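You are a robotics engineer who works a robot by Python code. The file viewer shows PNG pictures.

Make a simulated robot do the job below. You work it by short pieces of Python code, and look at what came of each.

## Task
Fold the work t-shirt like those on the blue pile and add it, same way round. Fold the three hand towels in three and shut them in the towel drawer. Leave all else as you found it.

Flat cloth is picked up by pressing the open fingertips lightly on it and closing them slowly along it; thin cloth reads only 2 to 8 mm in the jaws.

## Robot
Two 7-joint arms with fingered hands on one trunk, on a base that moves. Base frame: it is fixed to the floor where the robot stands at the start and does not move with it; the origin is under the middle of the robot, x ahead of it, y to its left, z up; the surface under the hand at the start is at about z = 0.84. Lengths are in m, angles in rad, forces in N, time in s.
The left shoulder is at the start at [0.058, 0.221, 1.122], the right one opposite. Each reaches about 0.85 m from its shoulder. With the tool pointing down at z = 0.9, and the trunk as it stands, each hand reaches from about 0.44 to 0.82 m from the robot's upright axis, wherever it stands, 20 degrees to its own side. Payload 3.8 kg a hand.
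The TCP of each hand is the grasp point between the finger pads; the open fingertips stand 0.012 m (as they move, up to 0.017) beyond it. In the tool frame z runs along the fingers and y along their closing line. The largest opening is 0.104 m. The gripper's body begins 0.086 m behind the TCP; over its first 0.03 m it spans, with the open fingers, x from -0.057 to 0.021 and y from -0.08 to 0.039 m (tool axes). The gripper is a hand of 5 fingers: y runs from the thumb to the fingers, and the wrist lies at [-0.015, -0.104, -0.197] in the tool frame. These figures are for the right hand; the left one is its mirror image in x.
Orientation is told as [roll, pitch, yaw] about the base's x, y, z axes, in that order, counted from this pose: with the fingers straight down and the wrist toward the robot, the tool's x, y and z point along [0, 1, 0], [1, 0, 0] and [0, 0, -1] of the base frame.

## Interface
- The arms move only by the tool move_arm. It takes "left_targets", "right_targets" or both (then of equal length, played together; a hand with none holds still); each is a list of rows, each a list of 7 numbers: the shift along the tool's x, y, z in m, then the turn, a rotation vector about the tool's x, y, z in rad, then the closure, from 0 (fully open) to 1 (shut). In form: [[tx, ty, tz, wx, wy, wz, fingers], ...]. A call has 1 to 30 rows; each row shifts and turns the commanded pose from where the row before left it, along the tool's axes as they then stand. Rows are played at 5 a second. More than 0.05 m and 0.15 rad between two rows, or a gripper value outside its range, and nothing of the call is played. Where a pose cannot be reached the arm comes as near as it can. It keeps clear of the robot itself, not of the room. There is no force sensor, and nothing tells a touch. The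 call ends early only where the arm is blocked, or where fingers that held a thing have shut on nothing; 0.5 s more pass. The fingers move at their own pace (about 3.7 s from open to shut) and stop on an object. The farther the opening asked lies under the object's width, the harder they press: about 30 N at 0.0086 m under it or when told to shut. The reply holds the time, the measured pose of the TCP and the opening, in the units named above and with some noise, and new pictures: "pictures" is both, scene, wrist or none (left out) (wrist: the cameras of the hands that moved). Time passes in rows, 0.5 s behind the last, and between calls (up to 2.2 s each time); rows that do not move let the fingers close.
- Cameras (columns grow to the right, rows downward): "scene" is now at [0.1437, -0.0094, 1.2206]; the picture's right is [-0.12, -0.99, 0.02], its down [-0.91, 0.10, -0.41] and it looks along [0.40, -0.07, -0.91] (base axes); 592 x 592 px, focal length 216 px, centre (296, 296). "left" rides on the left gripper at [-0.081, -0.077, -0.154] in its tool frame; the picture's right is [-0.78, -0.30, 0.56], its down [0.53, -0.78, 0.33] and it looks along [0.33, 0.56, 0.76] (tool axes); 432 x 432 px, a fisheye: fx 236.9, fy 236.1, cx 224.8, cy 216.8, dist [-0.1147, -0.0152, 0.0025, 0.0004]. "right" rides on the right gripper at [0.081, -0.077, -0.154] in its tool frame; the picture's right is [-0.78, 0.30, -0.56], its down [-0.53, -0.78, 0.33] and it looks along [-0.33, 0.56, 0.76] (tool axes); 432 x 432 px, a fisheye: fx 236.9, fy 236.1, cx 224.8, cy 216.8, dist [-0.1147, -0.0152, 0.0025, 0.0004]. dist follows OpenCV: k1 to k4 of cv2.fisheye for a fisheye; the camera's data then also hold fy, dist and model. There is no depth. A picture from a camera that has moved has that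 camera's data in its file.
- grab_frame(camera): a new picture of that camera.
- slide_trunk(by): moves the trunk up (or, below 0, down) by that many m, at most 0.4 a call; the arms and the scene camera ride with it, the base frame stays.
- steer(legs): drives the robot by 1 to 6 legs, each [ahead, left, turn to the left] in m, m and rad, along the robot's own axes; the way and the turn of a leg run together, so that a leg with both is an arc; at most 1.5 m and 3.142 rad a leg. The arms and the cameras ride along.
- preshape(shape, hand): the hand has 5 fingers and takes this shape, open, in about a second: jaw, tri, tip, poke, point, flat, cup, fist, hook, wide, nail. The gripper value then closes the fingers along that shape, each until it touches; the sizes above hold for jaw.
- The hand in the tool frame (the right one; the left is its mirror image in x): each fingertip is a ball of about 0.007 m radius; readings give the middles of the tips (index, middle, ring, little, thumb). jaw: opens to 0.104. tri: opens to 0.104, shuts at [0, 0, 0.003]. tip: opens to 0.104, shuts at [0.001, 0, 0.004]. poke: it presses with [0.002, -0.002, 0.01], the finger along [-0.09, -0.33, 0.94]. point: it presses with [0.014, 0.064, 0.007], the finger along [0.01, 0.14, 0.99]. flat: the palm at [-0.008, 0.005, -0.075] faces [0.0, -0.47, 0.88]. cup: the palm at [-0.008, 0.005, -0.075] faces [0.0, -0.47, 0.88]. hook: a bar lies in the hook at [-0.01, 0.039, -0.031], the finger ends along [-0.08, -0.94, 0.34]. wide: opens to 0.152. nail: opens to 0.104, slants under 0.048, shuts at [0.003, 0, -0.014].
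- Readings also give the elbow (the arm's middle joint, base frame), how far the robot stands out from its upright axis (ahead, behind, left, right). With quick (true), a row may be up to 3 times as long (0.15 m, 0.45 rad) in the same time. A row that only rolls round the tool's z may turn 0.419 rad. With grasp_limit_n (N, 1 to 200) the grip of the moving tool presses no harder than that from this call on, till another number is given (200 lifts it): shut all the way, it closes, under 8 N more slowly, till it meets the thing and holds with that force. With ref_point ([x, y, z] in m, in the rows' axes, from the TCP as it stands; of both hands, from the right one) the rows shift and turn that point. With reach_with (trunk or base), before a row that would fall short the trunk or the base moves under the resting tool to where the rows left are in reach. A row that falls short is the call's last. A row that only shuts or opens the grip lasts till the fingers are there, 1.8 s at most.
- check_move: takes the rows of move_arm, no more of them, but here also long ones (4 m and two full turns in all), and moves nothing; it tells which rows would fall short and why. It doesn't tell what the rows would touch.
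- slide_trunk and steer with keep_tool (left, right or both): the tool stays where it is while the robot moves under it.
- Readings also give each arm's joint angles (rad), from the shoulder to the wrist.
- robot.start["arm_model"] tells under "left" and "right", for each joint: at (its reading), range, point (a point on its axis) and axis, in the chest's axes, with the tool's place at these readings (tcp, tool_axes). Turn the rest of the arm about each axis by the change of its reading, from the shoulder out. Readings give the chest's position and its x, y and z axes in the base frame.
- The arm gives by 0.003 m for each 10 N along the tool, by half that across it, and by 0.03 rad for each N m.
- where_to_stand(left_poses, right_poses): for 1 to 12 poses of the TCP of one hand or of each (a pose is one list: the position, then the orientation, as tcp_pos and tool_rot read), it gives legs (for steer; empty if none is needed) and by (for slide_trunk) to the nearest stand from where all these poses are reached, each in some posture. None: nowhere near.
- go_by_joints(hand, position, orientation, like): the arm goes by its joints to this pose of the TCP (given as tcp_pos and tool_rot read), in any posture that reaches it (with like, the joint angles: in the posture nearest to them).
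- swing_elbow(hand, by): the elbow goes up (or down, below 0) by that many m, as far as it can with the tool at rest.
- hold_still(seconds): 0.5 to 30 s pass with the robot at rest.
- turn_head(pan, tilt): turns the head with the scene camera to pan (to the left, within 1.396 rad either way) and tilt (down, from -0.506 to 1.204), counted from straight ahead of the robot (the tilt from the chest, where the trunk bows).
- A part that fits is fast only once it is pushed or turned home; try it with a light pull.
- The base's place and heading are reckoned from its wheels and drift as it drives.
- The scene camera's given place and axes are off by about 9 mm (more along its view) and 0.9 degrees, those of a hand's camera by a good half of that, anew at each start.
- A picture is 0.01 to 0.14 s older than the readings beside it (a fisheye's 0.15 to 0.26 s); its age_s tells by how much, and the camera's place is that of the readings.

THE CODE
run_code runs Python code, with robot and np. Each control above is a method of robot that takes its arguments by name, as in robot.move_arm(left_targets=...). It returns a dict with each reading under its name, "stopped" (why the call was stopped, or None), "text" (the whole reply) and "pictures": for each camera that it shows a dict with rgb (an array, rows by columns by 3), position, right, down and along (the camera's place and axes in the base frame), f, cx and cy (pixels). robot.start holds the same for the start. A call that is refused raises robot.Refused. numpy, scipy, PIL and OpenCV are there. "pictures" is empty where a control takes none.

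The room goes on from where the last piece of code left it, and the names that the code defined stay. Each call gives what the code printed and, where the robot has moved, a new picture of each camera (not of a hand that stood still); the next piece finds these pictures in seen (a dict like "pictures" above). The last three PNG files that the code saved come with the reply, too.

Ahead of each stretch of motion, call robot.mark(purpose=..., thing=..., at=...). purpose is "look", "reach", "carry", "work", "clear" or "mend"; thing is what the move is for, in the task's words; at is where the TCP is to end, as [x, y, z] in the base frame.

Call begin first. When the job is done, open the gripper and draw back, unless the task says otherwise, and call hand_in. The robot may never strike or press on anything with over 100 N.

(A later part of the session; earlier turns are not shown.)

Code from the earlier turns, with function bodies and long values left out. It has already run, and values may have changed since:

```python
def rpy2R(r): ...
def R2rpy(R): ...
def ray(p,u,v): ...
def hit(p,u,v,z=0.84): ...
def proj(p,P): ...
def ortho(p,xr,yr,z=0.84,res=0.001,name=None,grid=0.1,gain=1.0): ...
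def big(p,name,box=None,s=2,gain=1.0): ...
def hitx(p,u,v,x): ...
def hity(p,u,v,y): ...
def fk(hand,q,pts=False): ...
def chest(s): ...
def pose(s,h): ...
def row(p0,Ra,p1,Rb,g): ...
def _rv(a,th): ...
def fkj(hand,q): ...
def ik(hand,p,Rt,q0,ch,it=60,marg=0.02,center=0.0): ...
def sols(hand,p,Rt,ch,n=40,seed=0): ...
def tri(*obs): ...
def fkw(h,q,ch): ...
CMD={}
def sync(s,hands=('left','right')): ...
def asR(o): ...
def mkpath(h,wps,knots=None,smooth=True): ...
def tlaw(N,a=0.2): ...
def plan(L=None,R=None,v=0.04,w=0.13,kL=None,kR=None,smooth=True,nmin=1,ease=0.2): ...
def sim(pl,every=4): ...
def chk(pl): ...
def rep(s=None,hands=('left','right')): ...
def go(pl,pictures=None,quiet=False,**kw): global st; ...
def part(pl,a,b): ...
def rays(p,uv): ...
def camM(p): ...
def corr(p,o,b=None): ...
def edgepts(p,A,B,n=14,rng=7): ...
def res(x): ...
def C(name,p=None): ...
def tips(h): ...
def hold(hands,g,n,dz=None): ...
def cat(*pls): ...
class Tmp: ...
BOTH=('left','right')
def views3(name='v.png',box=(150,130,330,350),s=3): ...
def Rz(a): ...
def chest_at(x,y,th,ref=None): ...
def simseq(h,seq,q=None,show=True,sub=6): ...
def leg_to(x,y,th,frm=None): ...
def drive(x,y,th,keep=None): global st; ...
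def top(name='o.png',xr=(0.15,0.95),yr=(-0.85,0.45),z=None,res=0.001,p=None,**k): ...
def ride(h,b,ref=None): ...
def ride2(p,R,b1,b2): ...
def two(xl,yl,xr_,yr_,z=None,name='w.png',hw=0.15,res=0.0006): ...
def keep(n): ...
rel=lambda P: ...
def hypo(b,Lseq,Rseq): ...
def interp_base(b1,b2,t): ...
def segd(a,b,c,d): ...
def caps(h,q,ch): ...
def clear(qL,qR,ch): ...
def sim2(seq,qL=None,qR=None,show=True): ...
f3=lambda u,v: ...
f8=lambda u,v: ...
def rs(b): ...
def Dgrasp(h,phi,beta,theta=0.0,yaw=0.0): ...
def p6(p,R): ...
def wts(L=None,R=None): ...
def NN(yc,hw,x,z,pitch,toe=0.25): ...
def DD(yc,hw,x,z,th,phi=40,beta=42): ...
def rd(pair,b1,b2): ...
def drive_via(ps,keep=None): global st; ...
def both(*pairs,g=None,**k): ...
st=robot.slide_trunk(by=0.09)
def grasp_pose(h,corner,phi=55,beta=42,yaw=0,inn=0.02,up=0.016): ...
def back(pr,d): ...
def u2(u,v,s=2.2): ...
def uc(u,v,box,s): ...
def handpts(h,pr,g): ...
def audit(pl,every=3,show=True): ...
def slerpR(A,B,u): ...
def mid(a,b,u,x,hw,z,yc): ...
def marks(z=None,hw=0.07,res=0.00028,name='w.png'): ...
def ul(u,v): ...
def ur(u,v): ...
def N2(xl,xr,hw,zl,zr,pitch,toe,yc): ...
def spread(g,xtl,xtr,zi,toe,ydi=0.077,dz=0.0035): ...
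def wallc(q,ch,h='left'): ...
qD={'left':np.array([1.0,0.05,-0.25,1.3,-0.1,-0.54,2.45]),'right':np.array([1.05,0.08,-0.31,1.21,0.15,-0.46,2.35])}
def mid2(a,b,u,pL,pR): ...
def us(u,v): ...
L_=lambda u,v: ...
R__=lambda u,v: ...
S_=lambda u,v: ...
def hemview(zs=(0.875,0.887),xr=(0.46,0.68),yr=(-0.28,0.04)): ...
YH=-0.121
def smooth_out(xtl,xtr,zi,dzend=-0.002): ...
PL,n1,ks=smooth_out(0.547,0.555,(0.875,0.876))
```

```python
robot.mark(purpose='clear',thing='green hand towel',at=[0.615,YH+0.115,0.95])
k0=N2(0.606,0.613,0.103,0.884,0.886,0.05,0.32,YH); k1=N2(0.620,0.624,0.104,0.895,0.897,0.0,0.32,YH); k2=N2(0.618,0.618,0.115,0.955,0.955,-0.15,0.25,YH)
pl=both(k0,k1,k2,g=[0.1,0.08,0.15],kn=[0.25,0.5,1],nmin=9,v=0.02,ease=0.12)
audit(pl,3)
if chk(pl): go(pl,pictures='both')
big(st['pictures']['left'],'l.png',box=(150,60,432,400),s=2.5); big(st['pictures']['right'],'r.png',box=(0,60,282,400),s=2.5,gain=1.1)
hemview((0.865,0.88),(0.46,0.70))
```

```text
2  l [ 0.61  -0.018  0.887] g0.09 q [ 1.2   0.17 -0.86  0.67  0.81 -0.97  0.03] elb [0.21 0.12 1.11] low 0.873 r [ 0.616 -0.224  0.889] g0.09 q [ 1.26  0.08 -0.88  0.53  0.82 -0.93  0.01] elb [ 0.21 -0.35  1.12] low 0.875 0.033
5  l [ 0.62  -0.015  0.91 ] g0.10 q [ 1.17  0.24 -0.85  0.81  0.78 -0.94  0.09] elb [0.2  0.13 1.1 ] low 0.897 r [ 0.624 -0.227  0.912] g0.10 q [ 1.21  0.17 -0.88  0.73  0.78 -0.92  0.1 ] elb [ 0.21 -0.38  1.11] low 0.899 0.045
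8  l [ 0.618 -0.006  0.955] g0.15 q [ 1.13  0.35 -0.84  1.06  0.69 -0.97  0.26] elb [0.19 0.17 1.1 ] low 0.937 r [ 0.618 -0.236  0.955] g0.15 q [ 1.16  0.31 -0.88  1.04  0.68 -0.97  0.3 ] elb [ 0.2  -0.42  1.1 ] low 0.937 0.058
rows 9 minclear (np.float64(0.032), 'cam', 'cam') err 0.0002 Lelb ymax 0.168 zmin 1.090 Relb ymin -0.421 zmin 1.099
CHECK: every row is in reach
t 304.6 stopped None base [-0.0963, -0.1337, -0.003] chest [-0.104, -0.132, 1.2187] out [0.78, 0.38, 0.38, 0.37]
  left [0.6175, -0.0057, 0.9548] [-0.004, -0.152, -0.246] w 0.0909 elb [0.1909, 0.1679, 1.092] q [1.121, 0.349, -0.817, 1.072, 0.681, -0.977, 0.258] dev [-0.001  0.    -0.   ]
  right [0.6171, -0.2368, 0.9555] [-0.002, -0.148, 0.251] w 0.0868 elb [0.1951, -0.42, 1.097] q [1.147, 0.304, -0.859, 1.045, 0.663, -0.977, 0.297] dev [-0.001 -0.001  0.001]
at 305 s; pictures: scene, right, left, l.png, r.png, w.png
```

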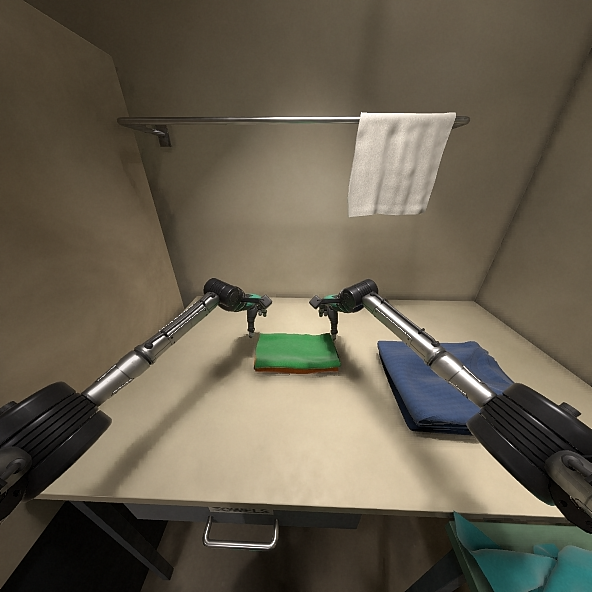

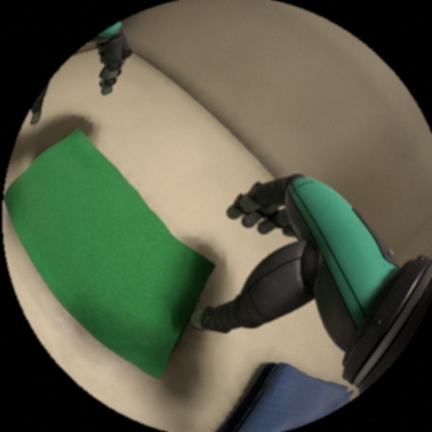

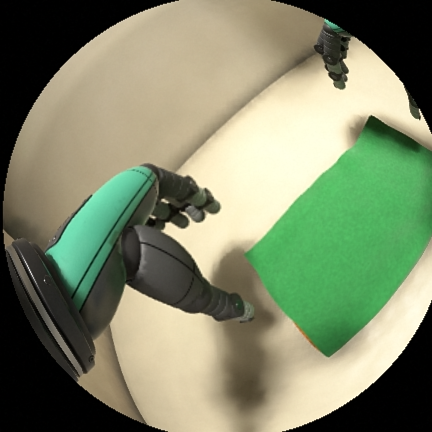

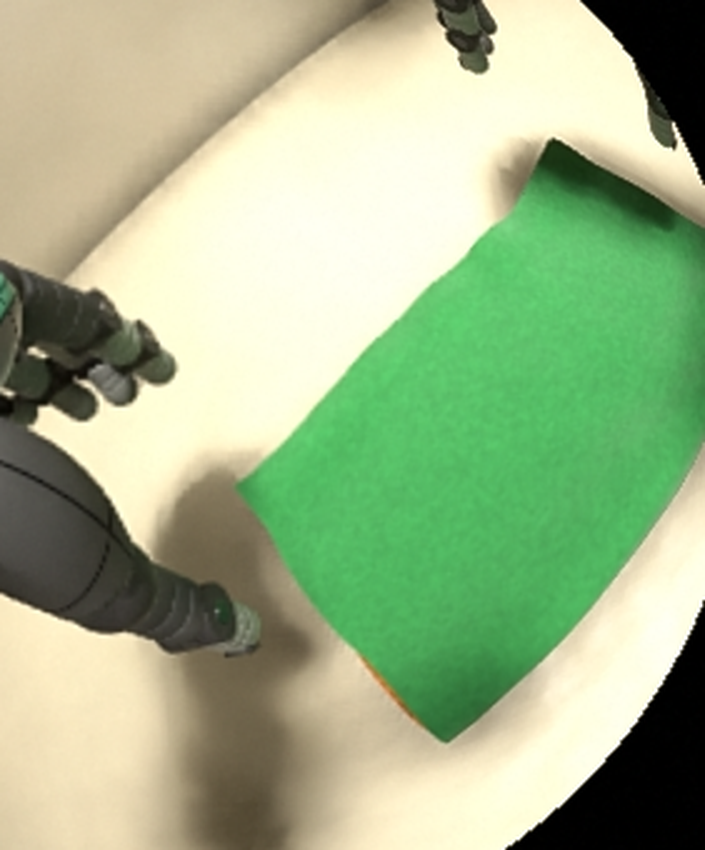

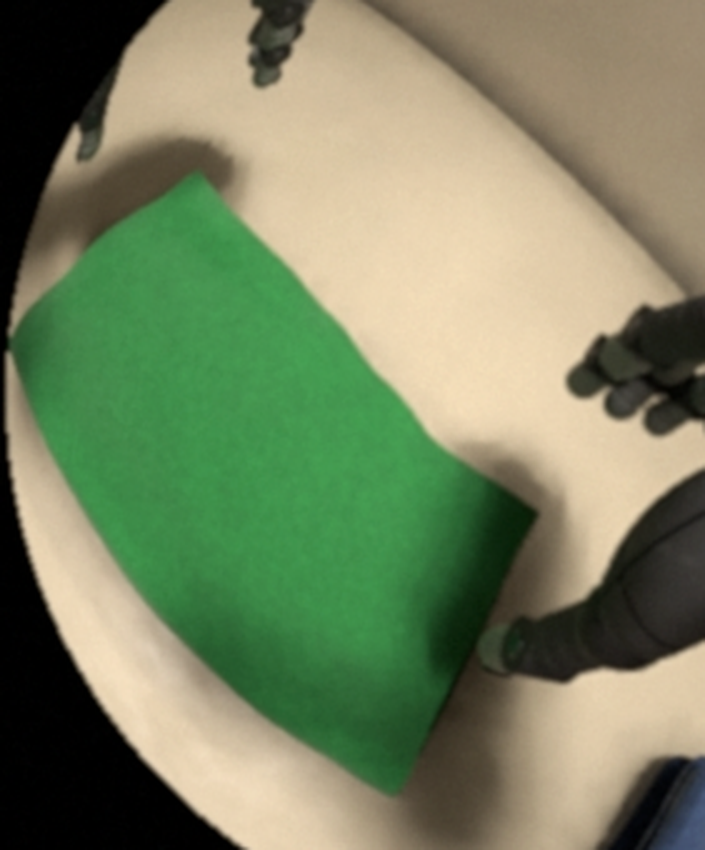

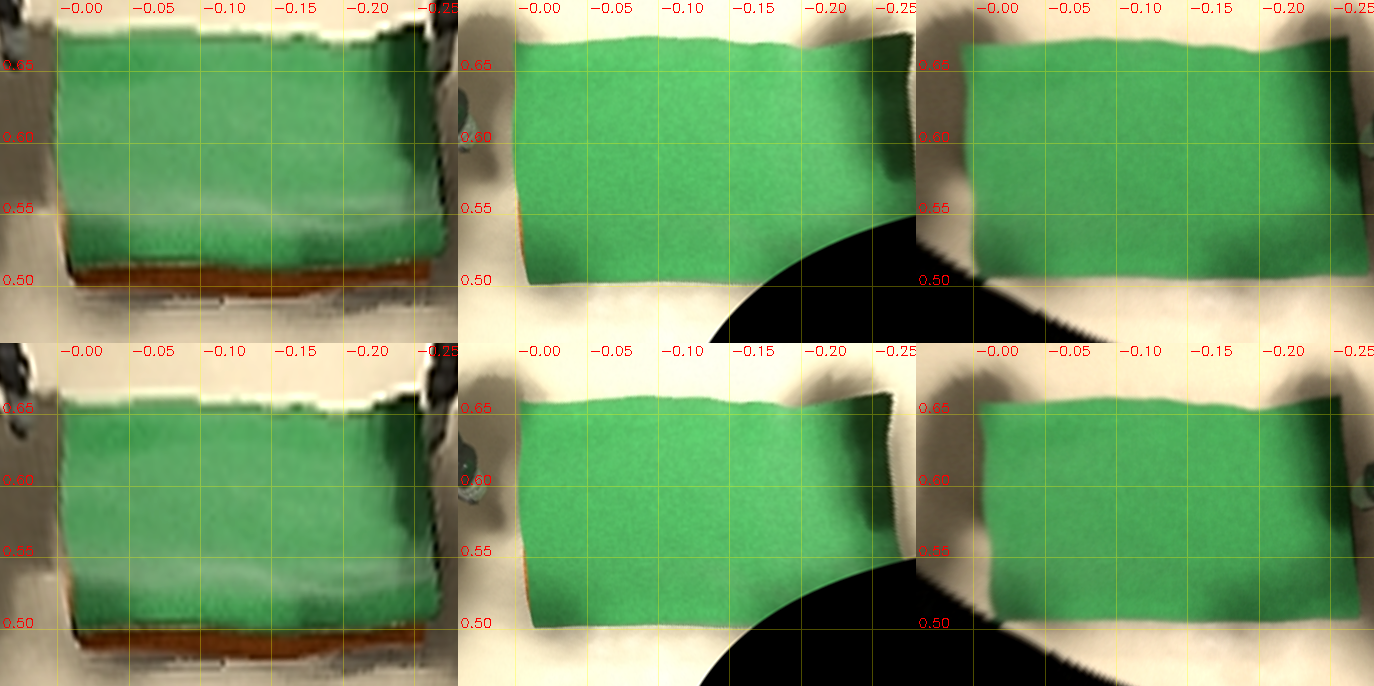

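```python
keep('green_done')
wbl=np.array([0.747,-0.289,1.266]); wbr=np.array([0.738,-0.514,1.282])
def kneeclr(b):
    D=Rz(b[2]); pts=np.array([[0.17,y,0] for y in np.linspace(-0.155,0.155,15)])@D.T+[b[0],b[1],0]
    return min(min(0.22-p[0],np.hypot(0.18-p[0],max(0,p[1]-0.05,-0.1-p[1]))*np.sign(0.18-p[0]+(1 if (p[1]>0.05 or p[1]<-0.1) else 0))) for p in pts)
res=[]
for x in (-0.05,-0.035,-0.02):
  for y in (-0.10,-0.085):
    for th in (-0.15,-0.22,-0.3):
      for yl,yr in ((-0.1,-0.15),(0,-0.15),(-0.15,-0.25)):
        b=(x,y,th); ch=chest_at(*b)
        L=grasp_pose('left',wbl,55,42,yl,0.022,0.016); R_=grasp_pose('right',wbr,55,42,yr,0.022,0.014)
        qL,eL,_=ik('left',L[0],L[1],qD['left'],ch); qR,eR,_=ik('right',R_[0],R_[1],qD['right'],ch)
        if max(eL,eR)<1e-3: res.append((round(min(qL[3],qR[3]),2),b,yl,yr,round(kneeclr(b),3),round(np.hypot(0.16-x,-0.445-y),3),qL.round(2),qR.round(2)))
for r in sorted(res,key=lambda r:-r[0]):
    if r[4]>0.008 and r[5]>=0.395 and r[0]>0.5: print(r)
print(kneeclr((-0.011,-0.034,0.196)),kneeclr((-0.005,-0.059,-0.054)))
```

```text
(np.float64(0.67), (-0.035, -0.1, -0.22), -0.15, -0.25, np.float64(0.015), np.float64(0.396), array([ 1.28, -0.38, -0.04,  0.67, -0.97, -0.33,  2.98]), array([ 1.33,  0.27, -0.49,  0.75,  0.61, -0.23,  2.15]))
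0.007005856862095178 0.009272133509411917
at 305 s; pictures: none, as the robot has not moved
```

```python
res=[]
for x in (-0.045,-0.03,-0.02):
  for y in (-0.10,-0.09,-0.08):
    for th in (-0.2,-0.26,-0.33,-0.4):
      b=(x,y,th); kc=kneeclr(b); ld=np.hypot(0.16-x,-0.445-y)
      if kc<0.008 or ld<0.395: continue
      ch=chest_at(*b); best={}
      for h,c,yaws in (('left',wbl,(-0.15,-0.3,-0.42)),('right',wbr,(-0.15,-0.25))):
        for yw in yaws:
            pr=grasp_pose(h,c,55,42,yw,0.022,0.015); q,e,_=ik(h,pr[0],pr[1],qD[h],ch)
            if e<1e-3:
                sc=min(q[3]-0.4,(q[1]+0.4)*2,(3.0-q[6]))
                if h not in best or sc>best[h][0]: best[h]=(round(sc,2),yw,q.round(2).tolist())
      if len(best)==2: res.append((min(best['left'][0],best['right'][0]),b,round(kc,3),round(ld,3),best))
for r in sorted(res,key=lambda r:-r[0])[:10]: print(r)
```

```text
(np.float64(0.2), (-0.03, -0.09, -0.2), np.float64(0.013), np.float64(0.403), {'left': (np.float64(0.2), -0.42, [1.36, -0.18, -0.47, 0.6, 0.15, -0.17, 2.43]), 'right': (np.float64(0.42), -0.25, [1.3, 0.32, -0.46, 0.82, 0.62, -0.26, 2.14])})
(np.float64(0.11), (-0.03, -0.08, -0.2), np.float64(0.013), np.float64(0.411), {'left': (np.float64(0.11), -0.42, [1.4, -0.22, -0.45, 0.51, 0.1, -0.13, 2.46]), 'right': (np.float64(0.39), -0.25, [1.32, 0.35, -0.51, 0.79, 0.71, -0.24, 2.1])})
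(np.float64(0.1), (-0.045, -0.1, -0.2), np.float64(0.028), np.float64(0.401), {'left': (np.float64(0.1), -0.3, [1.38, -0.31, -0.11, 0.5, -0.47, -0.16, 2.66]), 'right': (np.float64(0.29), -0.25, [1.37, 0.28, -0.53, 0.69, 0.67, -0.2, 2.12])})
(np.float64(0.07), (-0.045, -0.1, -0.26), np.float64(0.021), np.float64(0.401), {'left': (np.float64(0.31), -0.3, [1.28, -0.21, -0.2, 0.71, -0.32, -0.26, 2.59]), 'right': (np.float64(0.07), -0.25, [1.53, 0.22, -0.91, 0.47, 1.11, -0.06, 2.02])})
(np.float64(0.0), (-0.045, -0.09, -0.26), np.float64(0.021), np.float64(0.41), {'left': (np.float64(0.24), -0.3, [1.31, -0.25, -0.15, 0.64, -0.41, -0.23, 2.63]), 'right': (np.float64(0.0), -0.25, [1.69, 0.25, -1.61, 0.4, 1.4, 0.08, 2.39])})
(np.float64(-0.04), (-0.045, -0.09, -0.2), np.float64(0.028), np.float64(0.41), {'left': (np.float64(-0.04), -0.3, [1.46, -0.37, 0.11, 0.36, -0.79, -0.09, 2.78]), 'right': (np.float64(0.25), -0.25, [1.4, 0.31, -0.6, 0.65, 0.79, -0.17, 2.07])})
(np.float64(-0.15), (-0.045, -0.08, -0.26), np.float64(0.021), np.float64(0.419), {'left': (np.float64(0.16), -0.3, [1.35, -0.29, -0.08, 0.56, -0.54, -0.19, 2.69]), 'right': (np.float64(-0.15), -0.25, [1.57, 0.12, -0.51, 0.25, 1.9, -0.16, 0.82])})
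at 305 s; pictures: none, as the robot has not moved
```

```python
cs=C('scene',st['pictures']['scene'])
print('handle',hit(cs,240,547,0.735),hit(cs,208,545,0.735),hit(cs,272,549,0.735),'edge',hit(cs,240,503,0.842))
print('white',hitx(cs,349,217,0.747),hitx(cs,425,213,0.738))
G=(-0.037,-0.099,-0.235); b1=tuple(st['robot x, y, heading']); print(kneeclr(G),np.hypot(0.16-G[0],-0.445-G[1]))
gL=grasp_pose('left',wbl,55,42,-0.33,0.022,0.016); gR=grasp_pose('right',wbr,55,42,-0.22,0.022,0.012)
uL=(gL[0]+[-0.002,0.010,-0.05],gL[1]); uR=(gR[0]+[-0.002,-0.010,-0.055],gR[1])
pre=rd((uL,uR),G,b1)
k2=(CMD['left'][:2],CMD['right'][:2])
k3=mid2(k2,pre,0.3,[0.59,0.035,1.04],[0.59,-0.275,1.04]); k4=mid2(k2,pre,0.65,[0.62,-0.02,1.15],[0.64,-0.32,1.16])
PL=both(k3,k4,pre,g=[0.3,0.45,0.45],kn=[0.3,0.65,1],v=0.035,w=0.145,ease=0.12)
audit(PL,2); chk(PL); print(pre[0][0],pre[1][0])
```

```text
handle [ 0.178 -0.03   0.735] [0.18  0.034 0.735] [ 0.176 -0.092  0.735] edge [ 0.209 -0.035  0.842]
white [ 0.747 -0.295  1.264] [ 0.738 -0.519  1.278]
0.015581899219026085 0.3981519810323691
1  l [0.605 0.014 0.978] g0.19 q [ 1.05  0.45 -0.72  1.2   0.79 -0.98  0.32] elb [0.17 0.2  1.08] low 0.959 r [ 0.604 -0.247  0.977] g0.19 q [ 1.07  0.4  -0.76  1.2   0.73 -0.98  0.4 ] elb [ 0.18 -0.45  1.08] low 0.958 0.128
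3  l [0.593 0.031 1.012] g0.25 q [ 0.96  0.53 -0.58  1.32  0.92 -0.96  0.43] elb [0.15 0.22 1.07] low 0.993 r [ 0.593 -0.262  1.011] g0.25 q [ 0.97  0.49 -0.63  1.34  0.83 -0.94  0.53] elb [ 0.16 -0.48  1.07] low 0.991 0.218
5  l [0.59  0.035 1.047] g0.31 q [ 0.9   0.55 -0.46  1.37  1.01 -0.92  0.56] elb [0.14 0.23 1.06] low 1.029 r [ 0.59  -0.278  1.047] g0.31 q [ 0.9   0.53 -0.5   1.41  0.93 -0.89  0.65] elb [ 0.14 -0.49  1.06] low 1.029 0.296
7  l [0.596 0.023 1.085] g0.36 q [ 0.87  0.51 -0.38  1.4   1.04 -0.87  0.73] elb [0.14 0.22 1.05] low 1.057 r [ 0.601 -0.294  1.089] g0.36 q [ 0.87  0.52 -0.39  1.41  1.   -0.83  0.77] elb [ 0.14 -0.49  1.05] low 1.062 0.309
9  l [0.609 0.    1.123] g0.41 q [ 0.86  0.43 -0.32  1.41  0.98 -0.79  0.95] elb [0.15 0.2  1.04] low 1.084 r [ 0.622 -0.31   1.132] g0.41 q [ 0.88  0.47 -0.3   1.35  1.04 -0.76  0.89] elb [ 0.15 -0.48  1.05] low 1.093 0.301
11  l [ 0.624 -0.027  1.157] g0.45 q [ 0.85  0.3  -0.28  1.4   0.85 -0.7   1.19] elb [0.15 0.17 1.04] low 1.108 r [ 0.646 -0.323  1.168] g0.45 q [ 0.91  0.4  -0.23  1.27  1.04 -0.67  1.03] elb [ 0.16 -0.46  1.05] low 1.118 0.281
13  l [ 0.649 -0.063  1.187] g0.45 q [ 0.88  0.11 -0.22  1.32  0.65 -0.58  1.43] elb [0.17 0.11 1.04] low 1.119 r [ 0.677 -0.334  1.198] g0.45 q [ 0.97  0.3  -0.16  1.15  1.   -0.56  1.17] elb [ 0.17 -0.44  1.06] low 1.129 0.244
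15  l [ 0.683 -0.111  1.215] g0.45 q [ 0.98 -0.15 -0.11  1.1   0.37 -0.4   1.65] elb [0.18 0.04 1.06] low 1.128 r [ 0.717 -0.343  1.223] g0.45 q [ 1.09  0.18 -0.1   0.92  0.99 -0.41  1.27] elb [ 0.2  -0.4   1.09] low 1.137 0.189
17  l [ 0.711 -0.15   1.232] g0.45 q [ 1.15 -0.35  0.12  0.78  0.12 -0.19  1.78] elb [ 0.19 -0.01  1.11] low 1.136 r [ 0.749 -0.348  1.239] g0.45 q [ 1.25  0.11 -0.06  0.64  1.15 -0.26  1.17] elb [ 0.21 -0.38  1.13] low 1.143 0.143
rows 18 minclear (np.float64(0.082), 'cam', 'cam') err 0.0002 Lelb ymax 0.230 zmin 1.033 Relb ymin -0.491 zmin 1.054
CHECK: every row is in reach
[ 0.711 -0.15   1.232] [ 0.749 -0.348  1.239]
at 305 s; pictures: scene
```

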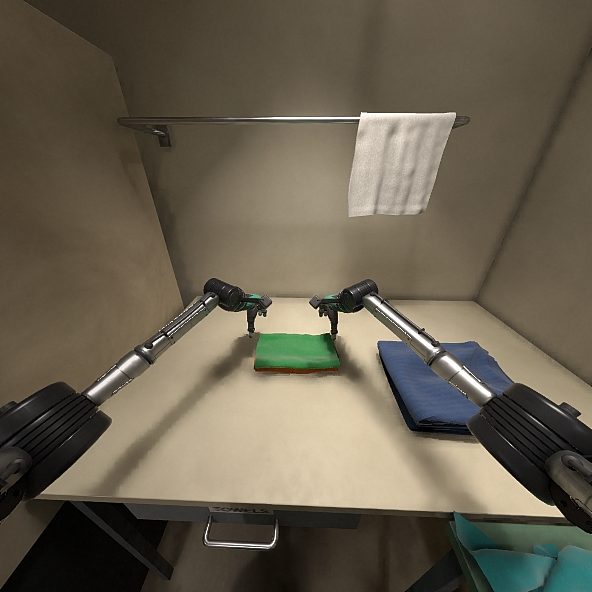

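```python
wbl=np.array([0.747,-0.294,1.266]); wbr=np.array([0.738,-0.518,1.280])
gL=grasp_pose('left',wbl,55,42,-0.33,0.022,0.016); gR=grasp_pose('right',wbr,55,42,-0.22,0.022,0.012)
uL=(gL[0]+[-0.004,0.010,-0.06],gL[1]); uR=(gR[0]+[-0.004,-0.010,-0.072],gR[1])
pre=rd((uL,uR),G,b1)
k3=mid2(k2,pre,0.3,[0.59,0.035,1.035],[0.59,-0.275,1.035]); k4=mid2(k2,pre,0.65,[0.62,-0.02,1.14],[0.64,-0.32,1.145])
PL=both(k3,k4,pre,g=[0.3,0.45,0.45],kn=[0.3,0.65,1],v=0.035,w=0.145,ease=0.12)
robot.mark(purpose='reach',thing='white hand towel',at=[float(v) for v in uL[0]])
if chk(PL) and go(PL):
    drive(*G)
    pp={c:robot.grab_frame(camera=c)['pictures'][c] for c in ('scene','left','right')}
    big(pp['left'],'l.png',s=2.2); big(pp['right'],'r.png',s=2.2); big(pp['scene'],'s.png',box=(230,70,470,290),s=4)
    print(tips('left').round(3)); print(tips('right').round(3))
```

```text
CHECK: every row is in reach
t 308.9 stopped None base [-0.0963, -0.1337, -0.003] chest [-0.1039, -0.1318, 1.2191] out [0.88, 0.38, 0.34, 0.34]
  left [0.7098, -0.1555, 1.2219] [-2.053, 0.396, 0.534] w 0.0578 elb [0.194, 0.0031, 1.1049] q [1.133, -0.291, -0.049, 0.768, -0.079, -0.166, 2.152] dev [-0.001  0.    -0.   ]
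  right [0.7467, -0.3529, 1.2207] [2.053, 0.393, -0.616] w 0.0567 elb [0.2121, -0.3861, 1.1248] q [1.223, 0.117, -0.054, 0.632, 1.295, -0.258, 1.016] dev [-0.001 -0.     0.001]
t 310.7 stopped None base [-0.0371, -0.094, -0.238] chest [-0.0444, -0.0961, 1.2191] out [0.88, 0.38, 0.35, 0.35]
  left [0.7412, -0.3085, 1.2217] [-2.053, 0.396, 0.302] w 0.0578 elb [0.2761, -0.034, 1.1051] q [1.129, -0.293, -0.045, 0.771, -0.08, -0.168, 2.15] dev [ 0.031 -0.153 -0.   ]
  right [0.7319, -0.5088, 1.221] [2.053, 0.393, -0.852] w 0.0567 elb [0.204, -0.4163, 1.1262] q [1.227, 0.115, -0.054, 0.627, 1.299, -0.258, 1.011] dev [-0.016 -0.156  0.001]
[[ 0.776 -0.299  1.215]
 [ 0.772 -0.308  1.2  ]
 [ 0.768 -0.314  1.185]
 [ 0.762 -0.311  1.166]
 [ 0.711 -0.322  1.237]]
[[ 0.756 -0.536  1.214]
 [ 0.758 -0.525  1.201]
 [ 0.757 -0.519  1.185]
 [ 0.751 -0.517  1.165]
 [ 0.712 -0.483  1.236]]
at 311 s; pictures: scene, right, left, l.png, r.png, s.png
```

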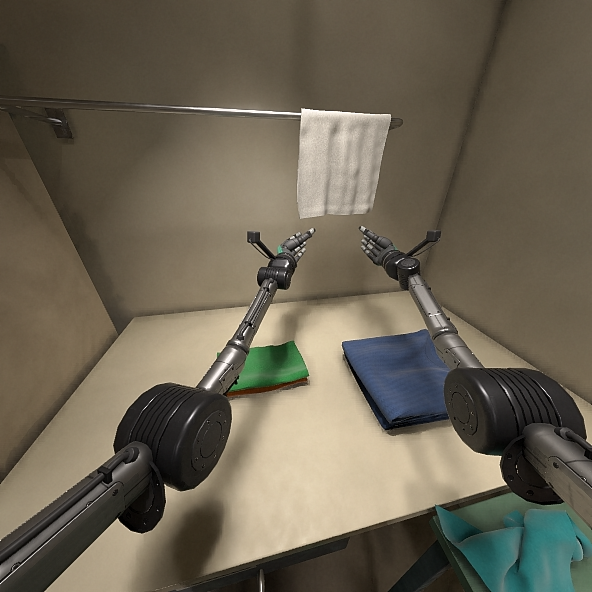

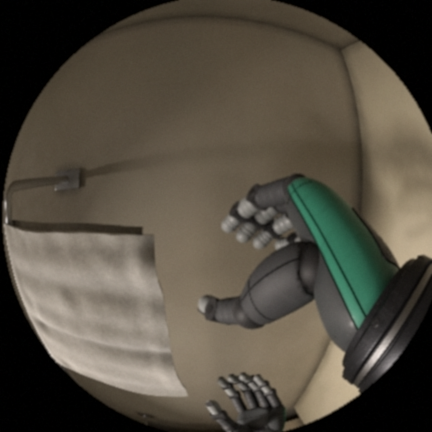

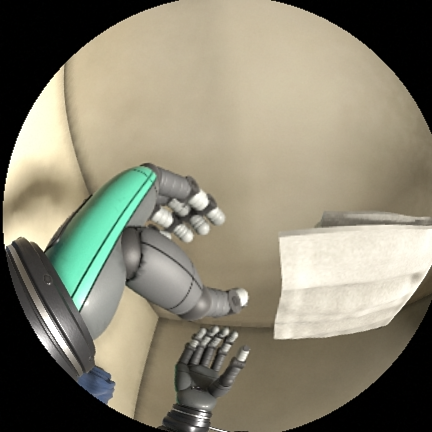

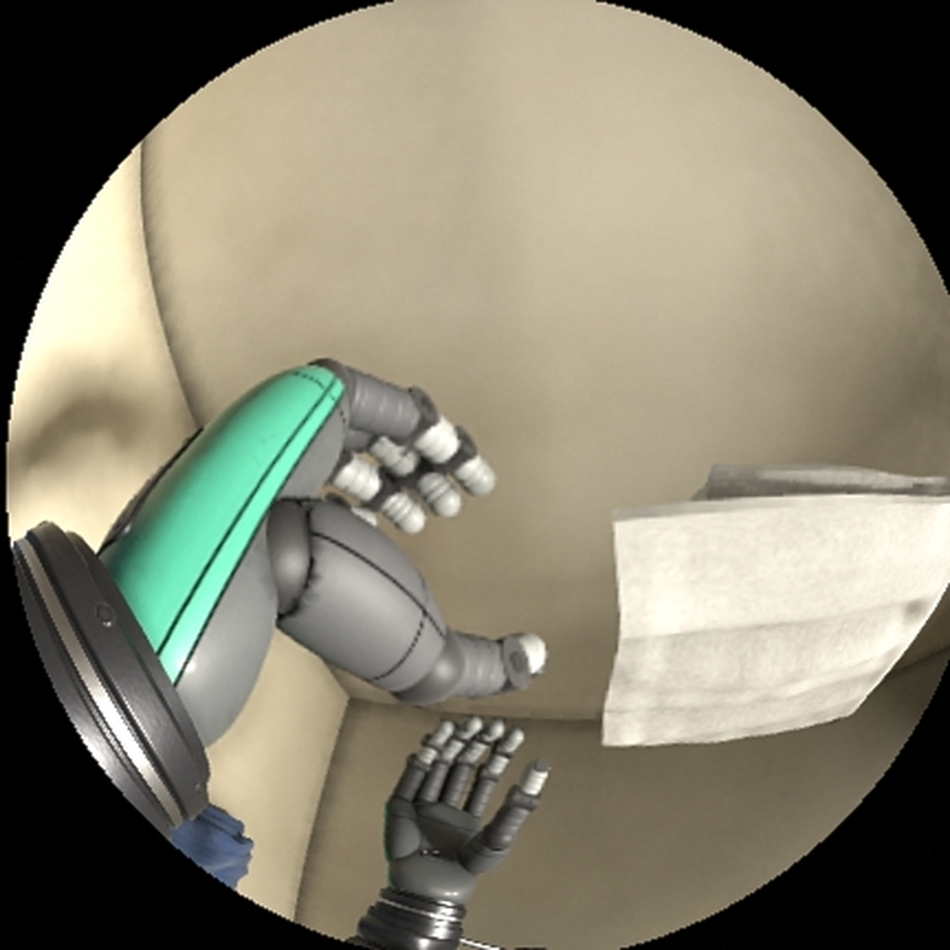

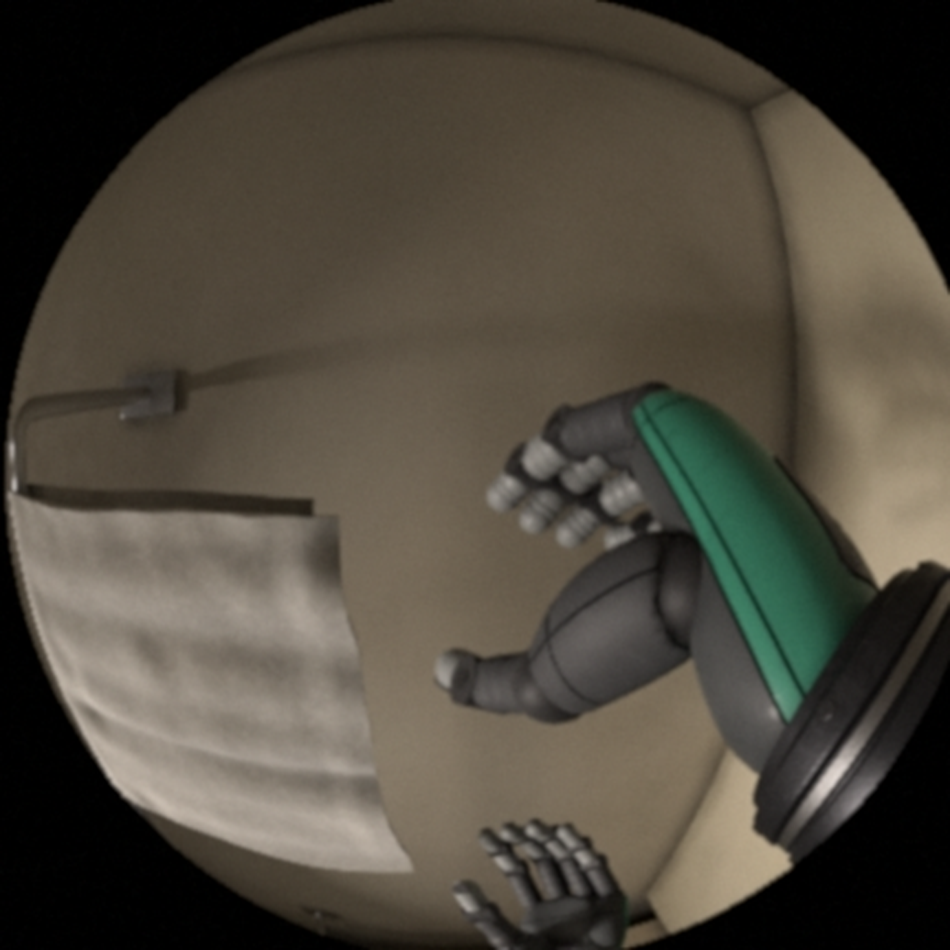

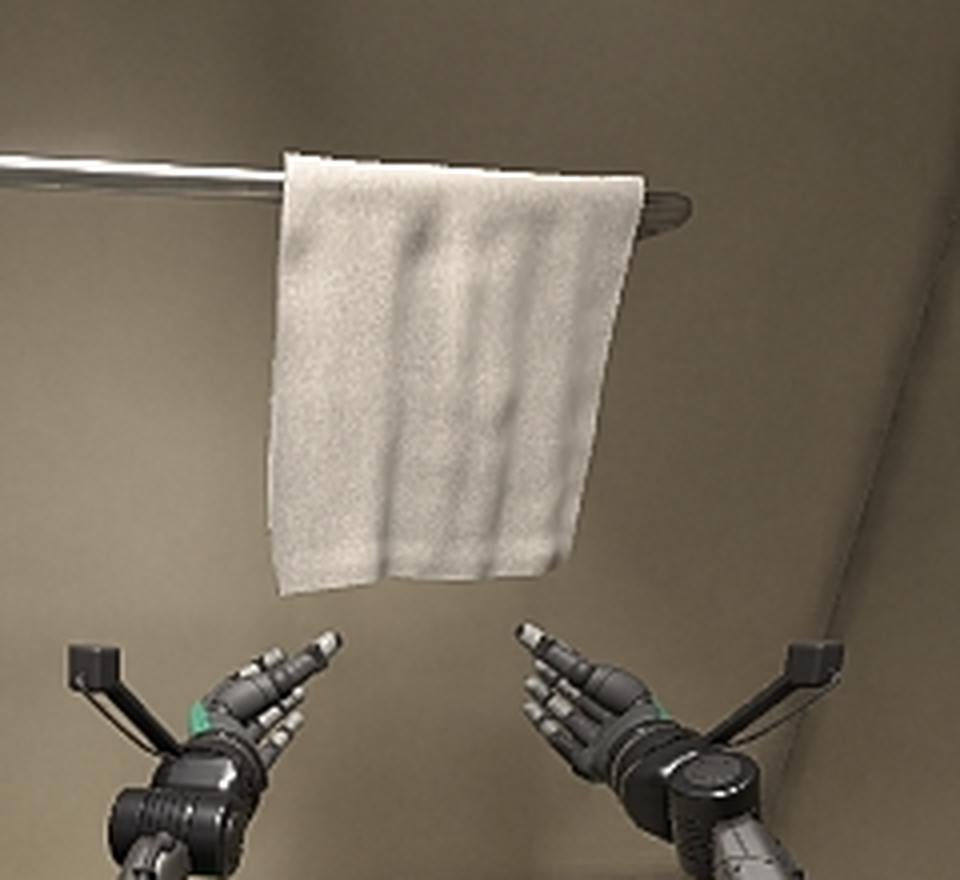

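```python
cl,cr,cs=C('left',pp['left']),C('right',pp['right']),C('scene',pp['scene'])
def us(u,v): return uc(u,v,(230,70),4)
big(pp['left'],'l.png',box=(255,190,345,350),s=6,gain=0.9); big(pp['right'],'r.png',box=(110,200,210,410),s=4.5,gain=1.6); big(pp['scene'],'s.png',box=(340,180,390,230),s=14)
print('L corner',tri((cl,*u2(613,512)),(cr,*u2(412,871)),(cs,*us(280,596))), tri((cl,*u2(613,512)),(cr,*u2(412,871))), tri((cl,*u2(613,512)),(cs,*us(280,596))))
print('R corner',tri((cr,*u2(337,516)),(cl,*u2(603,745))), tri((cr,*u2(337,516)),(cs,*us(567,562))))
print('R back', [hitx(cr,*u2(313,500),x) for x in (0.75,0.76,0.77,0.78)])
print('L back', [hitx(cl,*u2(713,465),x) for x in (0.76,0.77,0.78)])
for h,c,o in (('left',cl,cr),('right',cr,cl)):
    print(h,'own',(proj(c,tips(h))*2.2).round(0).tolist(),'other',(proj(o,tips(h))*2.2).round(0).tolist(),'scene',((proj(cs,tips(h))-[230,70])*4).round(0).tolist())
```

```text
L corner (array([ 0.748, -0.293,  1.267]), np.float64(0.004)) (array([ 0.749, -0.289,  1.268]), np.float64(0.0007)) (array([ 0.756, -0.297,  1.265]), np.float64(0.0027))
R corner (array([ 0.748, -0.527,  1.281]), np.float64(0.0006)) (array([ 0.749, -0.527,  1.281]), np.float64(0.0009))
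R back [array([ 0.75 , -0.532,  1.29 ]), array([ 0.76 , -0.53 ,  1.292]), array([ 0.77 , -0.528,  1.294]), array([ 0.78 , -0.526,  1.296])]
L back [array([ 0.76 , -0.277,  1.304]), array([ 0.77 , -0.285,  1.307]), array([ 0.78 , -0.293,  1.311])]
left own [[475.0, 481.0], [442.0, 504.0], [408.0, 521.0], [362.0, 524.0], [520.0, 655.0]] other [[490.0, 837.0], [513.0, 831.0], [538.0, 827.0], [569.0, 830.0], [468.0, 887.0]] scene [[273.0, 654.0], [284.0, 673.0], [293.0, 693.0], [291.0, 718.0], [324.0, 642.0]]
right own [[509.0, 487.0], [539.0, 512.0], [576.0, 526.0], [625.0, 533.0], [462.0, 664.0]] other [[512.0, 737.0], [493.0, 729.0], [471.0, 726.0], [443.0, 729.0], [534.0, 771.0]] scene [[556.0, 647.0], [541.0, 663.0], [532.0, 683.0], [529.0, 708.0], [528.0, 632.0]]
at 311 s; pictures: l.png, r.png, s.png
```

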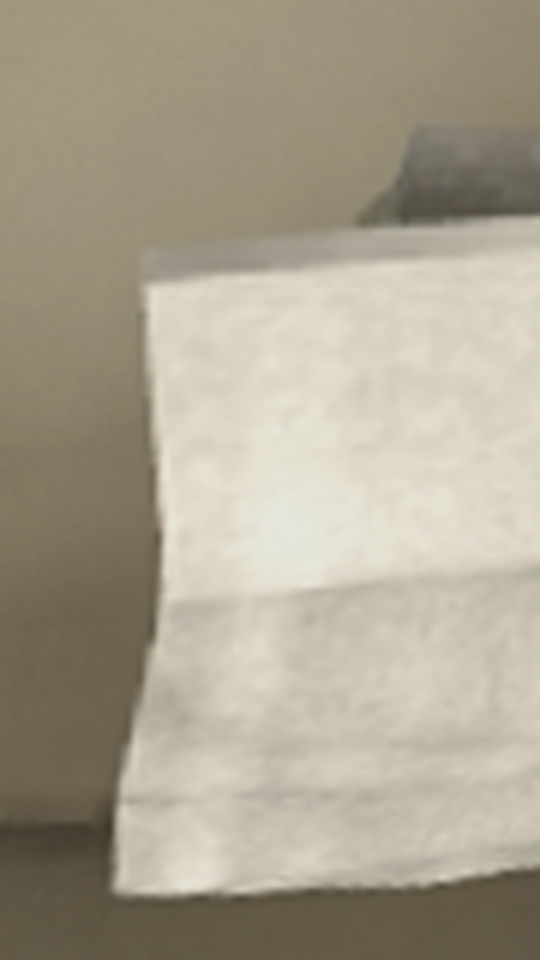

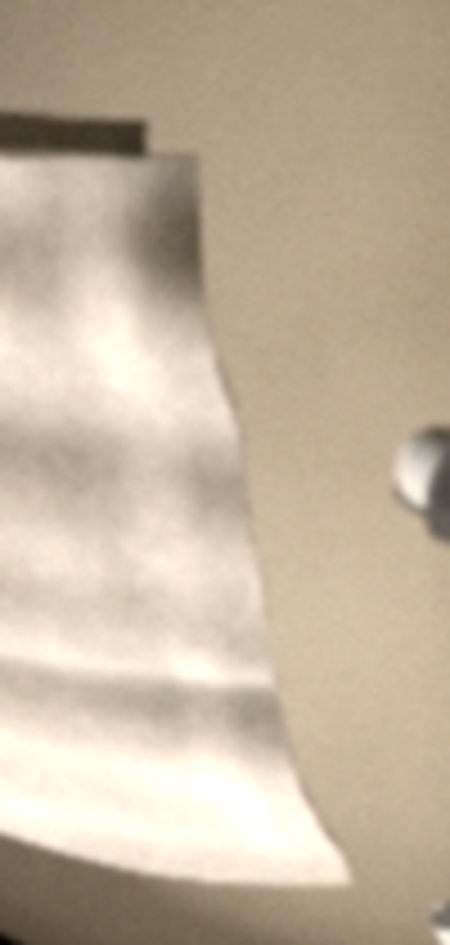

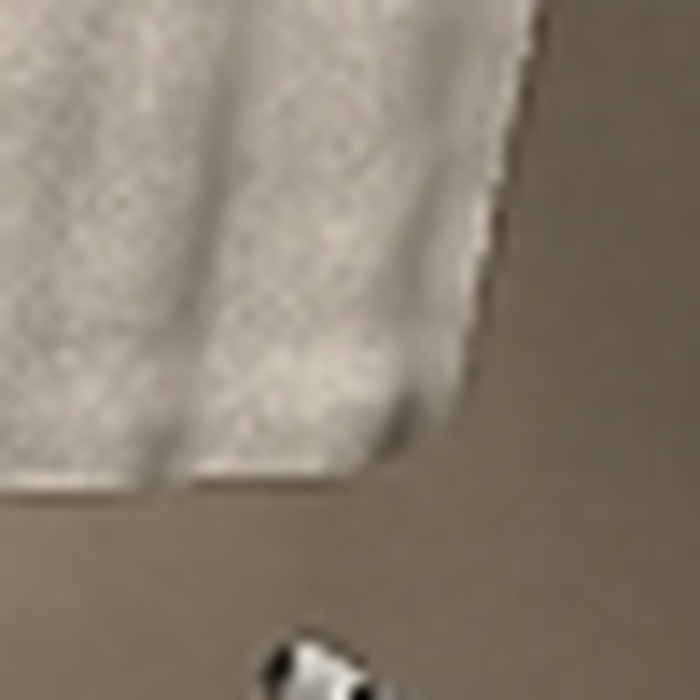

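```python
for u,v in ((60,492),(200,482),(330,474),(385,458),(440,425)):
    print('scene',hitx(cs,*uc(u,v,(340,180),14),0.74),hitx(cs,*uc(u,v,(340,180),14),0.75))
# epipolar match of the bottom edge between the two hand cameras
eL=np.array([uc(u,v,(255,190),6) for u,v in ((116,890),(120,802),(132,740),(160,640),(164,600),(163,520),(153,400),(146,284))])
eR=np.array([uc(u,v,(110,200),4.5) for u,v in ((197,155),(200,240),(205,310),(220,370),(238,420),(248,500),(262,590),(276,690),(295,780),(350,882))])
def dens(P,n=200):
    t=np.r_[0,np.cumsum(np.linalg.norm(np.diff(P,axis=0),axis=1))]; s=np.linspace(0,t[-1],n); return np.stack([np.interp(s,t,P[:,0]),np.interp(s,t,P[:,1])],1)
for u,v in eR[:6]:
    print('R edge',[hitx(cr,u,v,x).round(3).tolist() for x in (0.73,0.74,0.75)])
for u,v in eL[-4:]:
    print('L edge',[hitx(cl,u,v,x).round(3).tolist() for x in (0.73,0.74,0.75)])
```

```text
scene [ 0.74  -0.432  1.272] [ 0.75  -0.436  1.271]
scene [ 0.74  -0.464  1.274] [ 0.75  -0.47   1.272]
scene [ 0.74  -0.495  1.274] [ 0.75  -0.501  1.273]
scene [ 0.74  -0.508  1.277] [ 0.75  -0.514  1.276]
scene [ 0.74  -0.52   1.284] [ 0.75  -0.526  1.283]
R edge [[0.73, -0.531, 1.277], [0.74, -0.528, 1.279], [0.75, -0.526, 1.28]]
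R edge [[0.73, -0.516, 1.278], [0.74, -0.513, 1.279], [0.75, -0.51, 1.281]]
R edge [[0.73, -0.503, 1.278], [0.74, -0.499, 1.279], [0.75, -0.495, 1.281]]
R edge [[0.73, -0.491, 1.276], [0.74, -0.487, 1.277], [0.75, -0.482, 1.279]]
R edge [[0.73, -0.481, 1.273], [0.74, -0.476, 1.275], [0.75, -0.471, 1.276]]
R edge [[0.73, -0.463, 1.273], [0.74, -0.457, 1.275], [0.75, -0.451, 1.276]]
L edge [[0.73, -0.34, 1.274], [0.74, -0.356, 1.275], [0.75, -0.372, 1.277]]
L edge [[0.73, -0.319, 1.271], [0.74, -0.334, 1.273], [0.75, -0.348, 1.275]]
L edge [[0.73, -0.294, 1.268], [0.74, -0.306, 1.269], [0.75, -0.318, 1.27]]
L edge [[0.73, -0.275, 1.266], [0.74, -0.285, 1.267], [0.75, -0.295, 1.268]]
at 311 s; pictures: none, as the robot has not moved
```

```python
for h in BOTH: CMD[h][2]=0.45
gL=(np.array([0.746,-0.315,1.285]),CMD['left'][1]); gR=(np.array([0.741,-0.499,1.289]),CMD['right'][1])
m=((np.array([0.746,-0.310,1.25]),gL[1]),(np.array([0.742,-0.504,1.25]),gR[1]))
pl=plan(L=[(m[0][0],m[0][1],0.45),(gL[0],gL[1],0.45)],R=[(m[1][0],m[1][1],0.38),(gR[0],gR[1],0.38)],v=0.013,kL=[0.45,1],kR=[0.45,1])
audit(pl,2); print(handpts('right',gR,0.38)[:5].round(3))
robot.mark(purpose='reach',thing='white hand towel',at=[float(v) for v in gL[0]])
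if chk(pl): go(pl,pictures='both')
big(st['pictures']['left'],'l.png',box=(140,150,340,350),s=4,gain=0.9); big(st['pictures']['right'],'r.png',box=(110,150,310,350),s=4,gain=1.5)
```

```text
1  l [ 0.745 -0.309  1.238] g0.45 q [ 1.17 -0.3  -0.03  0.75 -0.09 -0.18  2.15] elb [ 0.28 -0.04  1.12] low 1.142 r [ 0.74  -0.506  1.237] g0.41 q [ 1.3   0.1  -0.05  0.54  1.33 -0.25  0.96] elb [ 0.21 -0.41  1.15] low 1.141 0.138
3  l [ 0.746 -0.311  1.258] g0.45 q [ 1.21 -0.3  -0.02  0.73 -0.09 -0.21  2.16] elb [ 0.28 -0.04  1.13] low 1.162 r [ 0.742 -0.503  1.259] g0.38 q [ 1.34  0.1  -0.08  0.53  1.24 -0.25  1.08] elb [ 0.21 -0.41  1.16] low 1.163 0.133
5  l [ 0.746 -0.314  1.279] g0.45 q [ 1.26 -0.32  0.    0.72 -0.11 -0.23  2.16] elb [ 0.29 -0.04  1.14] low 1.183 r [ 0.741 -0.5    1.282] g0.38 q [ 1.37  0.11 -0.11  0.56  1.08 -0.27  1.28] elb [ 0.21 -0.42  1.16] low 1.186 0.127
6  l [ 0.746 -0.315  1.285] g0.45 q [ 1.27 -0.32  0.01  0.71 -0.12 -0.24  2.17] elb [ 0.29 -0.04  1.14] low 1.189 r [ 0.741 -0.499  1.289] g0.38 q [ 1.37  0.11 -0.11  0.56  1.03 -0.27  1.33] elb [ 0.22 -0.42  1.17] low 1.193 0.125
rows 7 minclear (np.float64(0.125), 'hand', 'hand') err 0.0002 Lelb ymax -0.035 zmin 1.109 Relb ymin -0.416 zmin 1.133
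[[ 0.767 -0.528  1.281]
 [ 0.769 -0.518  1.267]
 [ 0.769 -0.511  1.251]
 [ 0.759 -0.509  1.232]
 [ 0.719 -0.47   1.306]]
CHECK: every row is in reach
t 313.3 stopped None base [-0.0373, -0.0941, -0.238] chest [-0.0443, -0.0961, 1.2195] out [0.89, 0.38, 0.35, 0.35]
  left [0.7454, -0.3147, 1.2861] [-2.053, 0.396, 0.302] w 0.0578 elb [0.2939, -0.028, 1.1429] q [1.278, -0.244, -0.183, 0.717, -0.187, -0.258, 2.436] dev [-0.001  0.     0.001]
  right [0.7404, -0.499, 1.29] [2.051, 0.393, -0.852] w 0.0647 elb [0.2148, -0.4148, 1.165] q [1.367, 0.108, -0.099, 0.579, 1.0, -0.283, 1.347] dev [-0.001  0.     0.001]
at 313 s; pictures: scene, right, left, l.png, r.png
```

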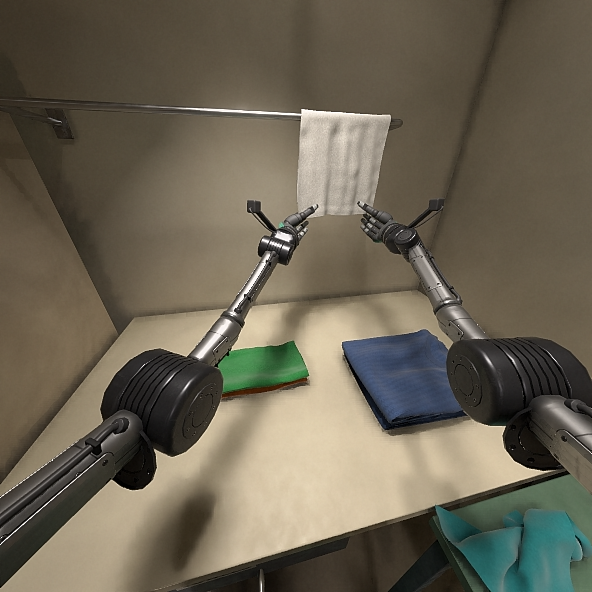

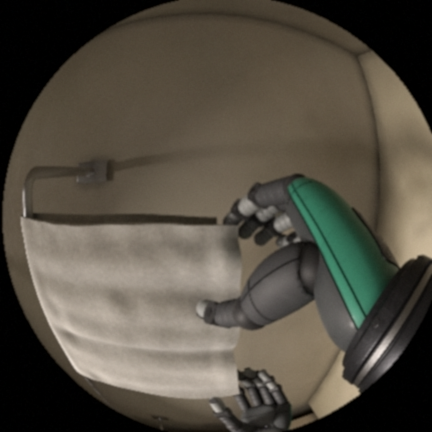

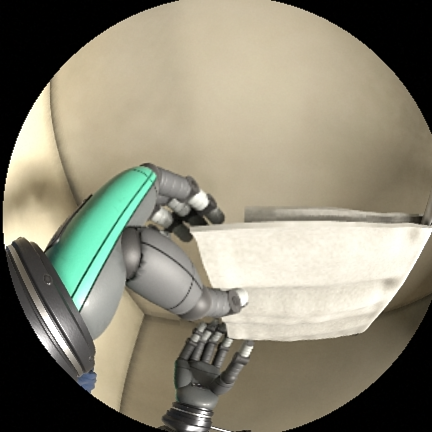

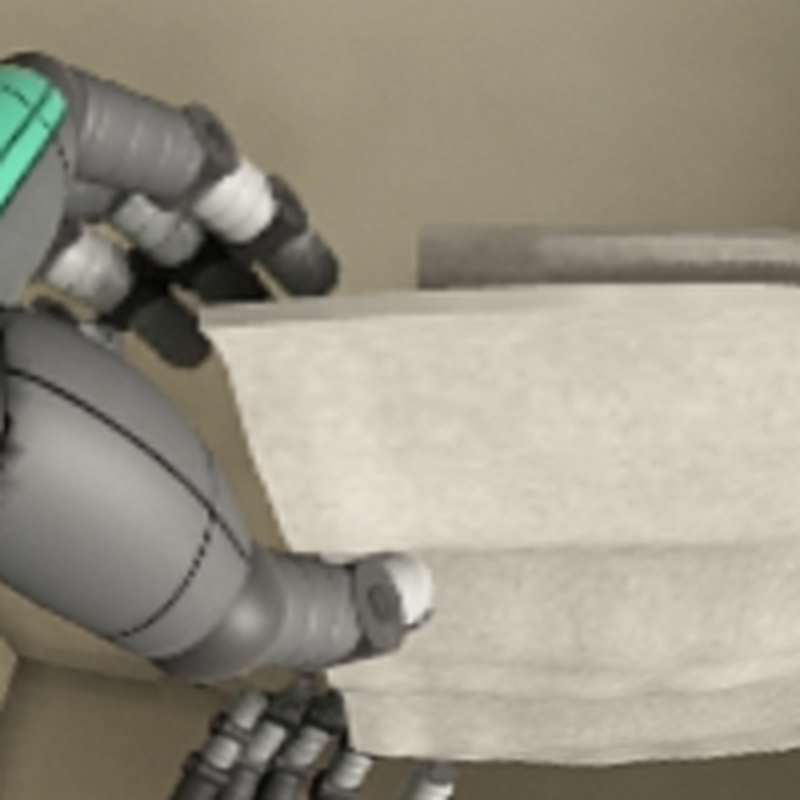

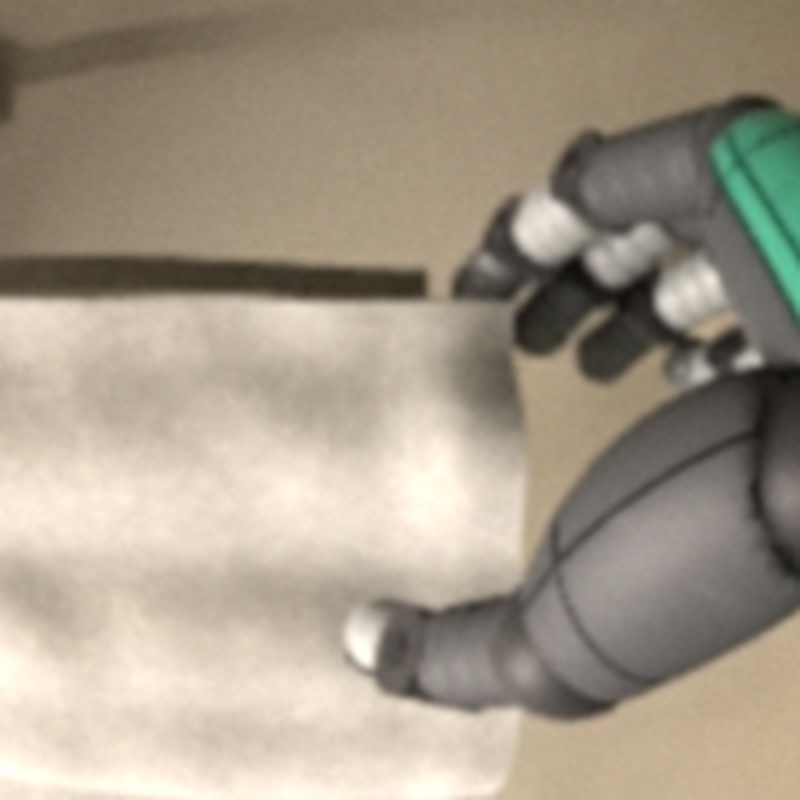

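```python
with Tmp() as T:
    T.add(plan(L=[(gL[0]+[-0.004,0,0],gL[1],0.65),(gL[0]+[-0.010,0,0],gL[1],1.0)],R=[(gR[0]+[-0.012,0.001,0.0],gR[1],0.6),(gR[0]+[-0.020,0.001,0.003],gR[1],1.0)],kL=[0.36,1],kR=[0.36,1],nmin=12,ease=0.02)); T.add(hold(BOTH,1.0,1))
go(T.pl,pictures='both')
big(st['pictures']['left'],'l.png',box=(140,150,340,350),s=4,gain=0.9); big(st['pictures']['right'],'r.png',box=(110,150,310,350),s=4,gain=1.5)
```

```text
t 317.6 stopped None base [-0.0373, -0.0941, -0.238] chest [-0.0442, -0.096, 1.2186] out [0.85, 0.38, 0.35, 0.35]
  left [0.7353, -0.3155, 1.286] [-2.053, 0.396, 0.302] w 0.0016 elb [0.3081, 0.003, 1.138] q [1.288, -0.091, -0.545, 0.813, -0.253, -0.34, 2.885] dev [-0.001 -0.001  0.001]
  right [0.721, -0.4978, 1.2921] [2.051, 0.394, -0.854] w 0.0038 elb [0.206, -0.4159, 1.129] q [1.241, 0.112, -0.049, 0.826, 0.735, -0.375, 1.595] dev [0. 0. 0.]
at 318 s; pictures: scene, right, left, l.png, r.png
```

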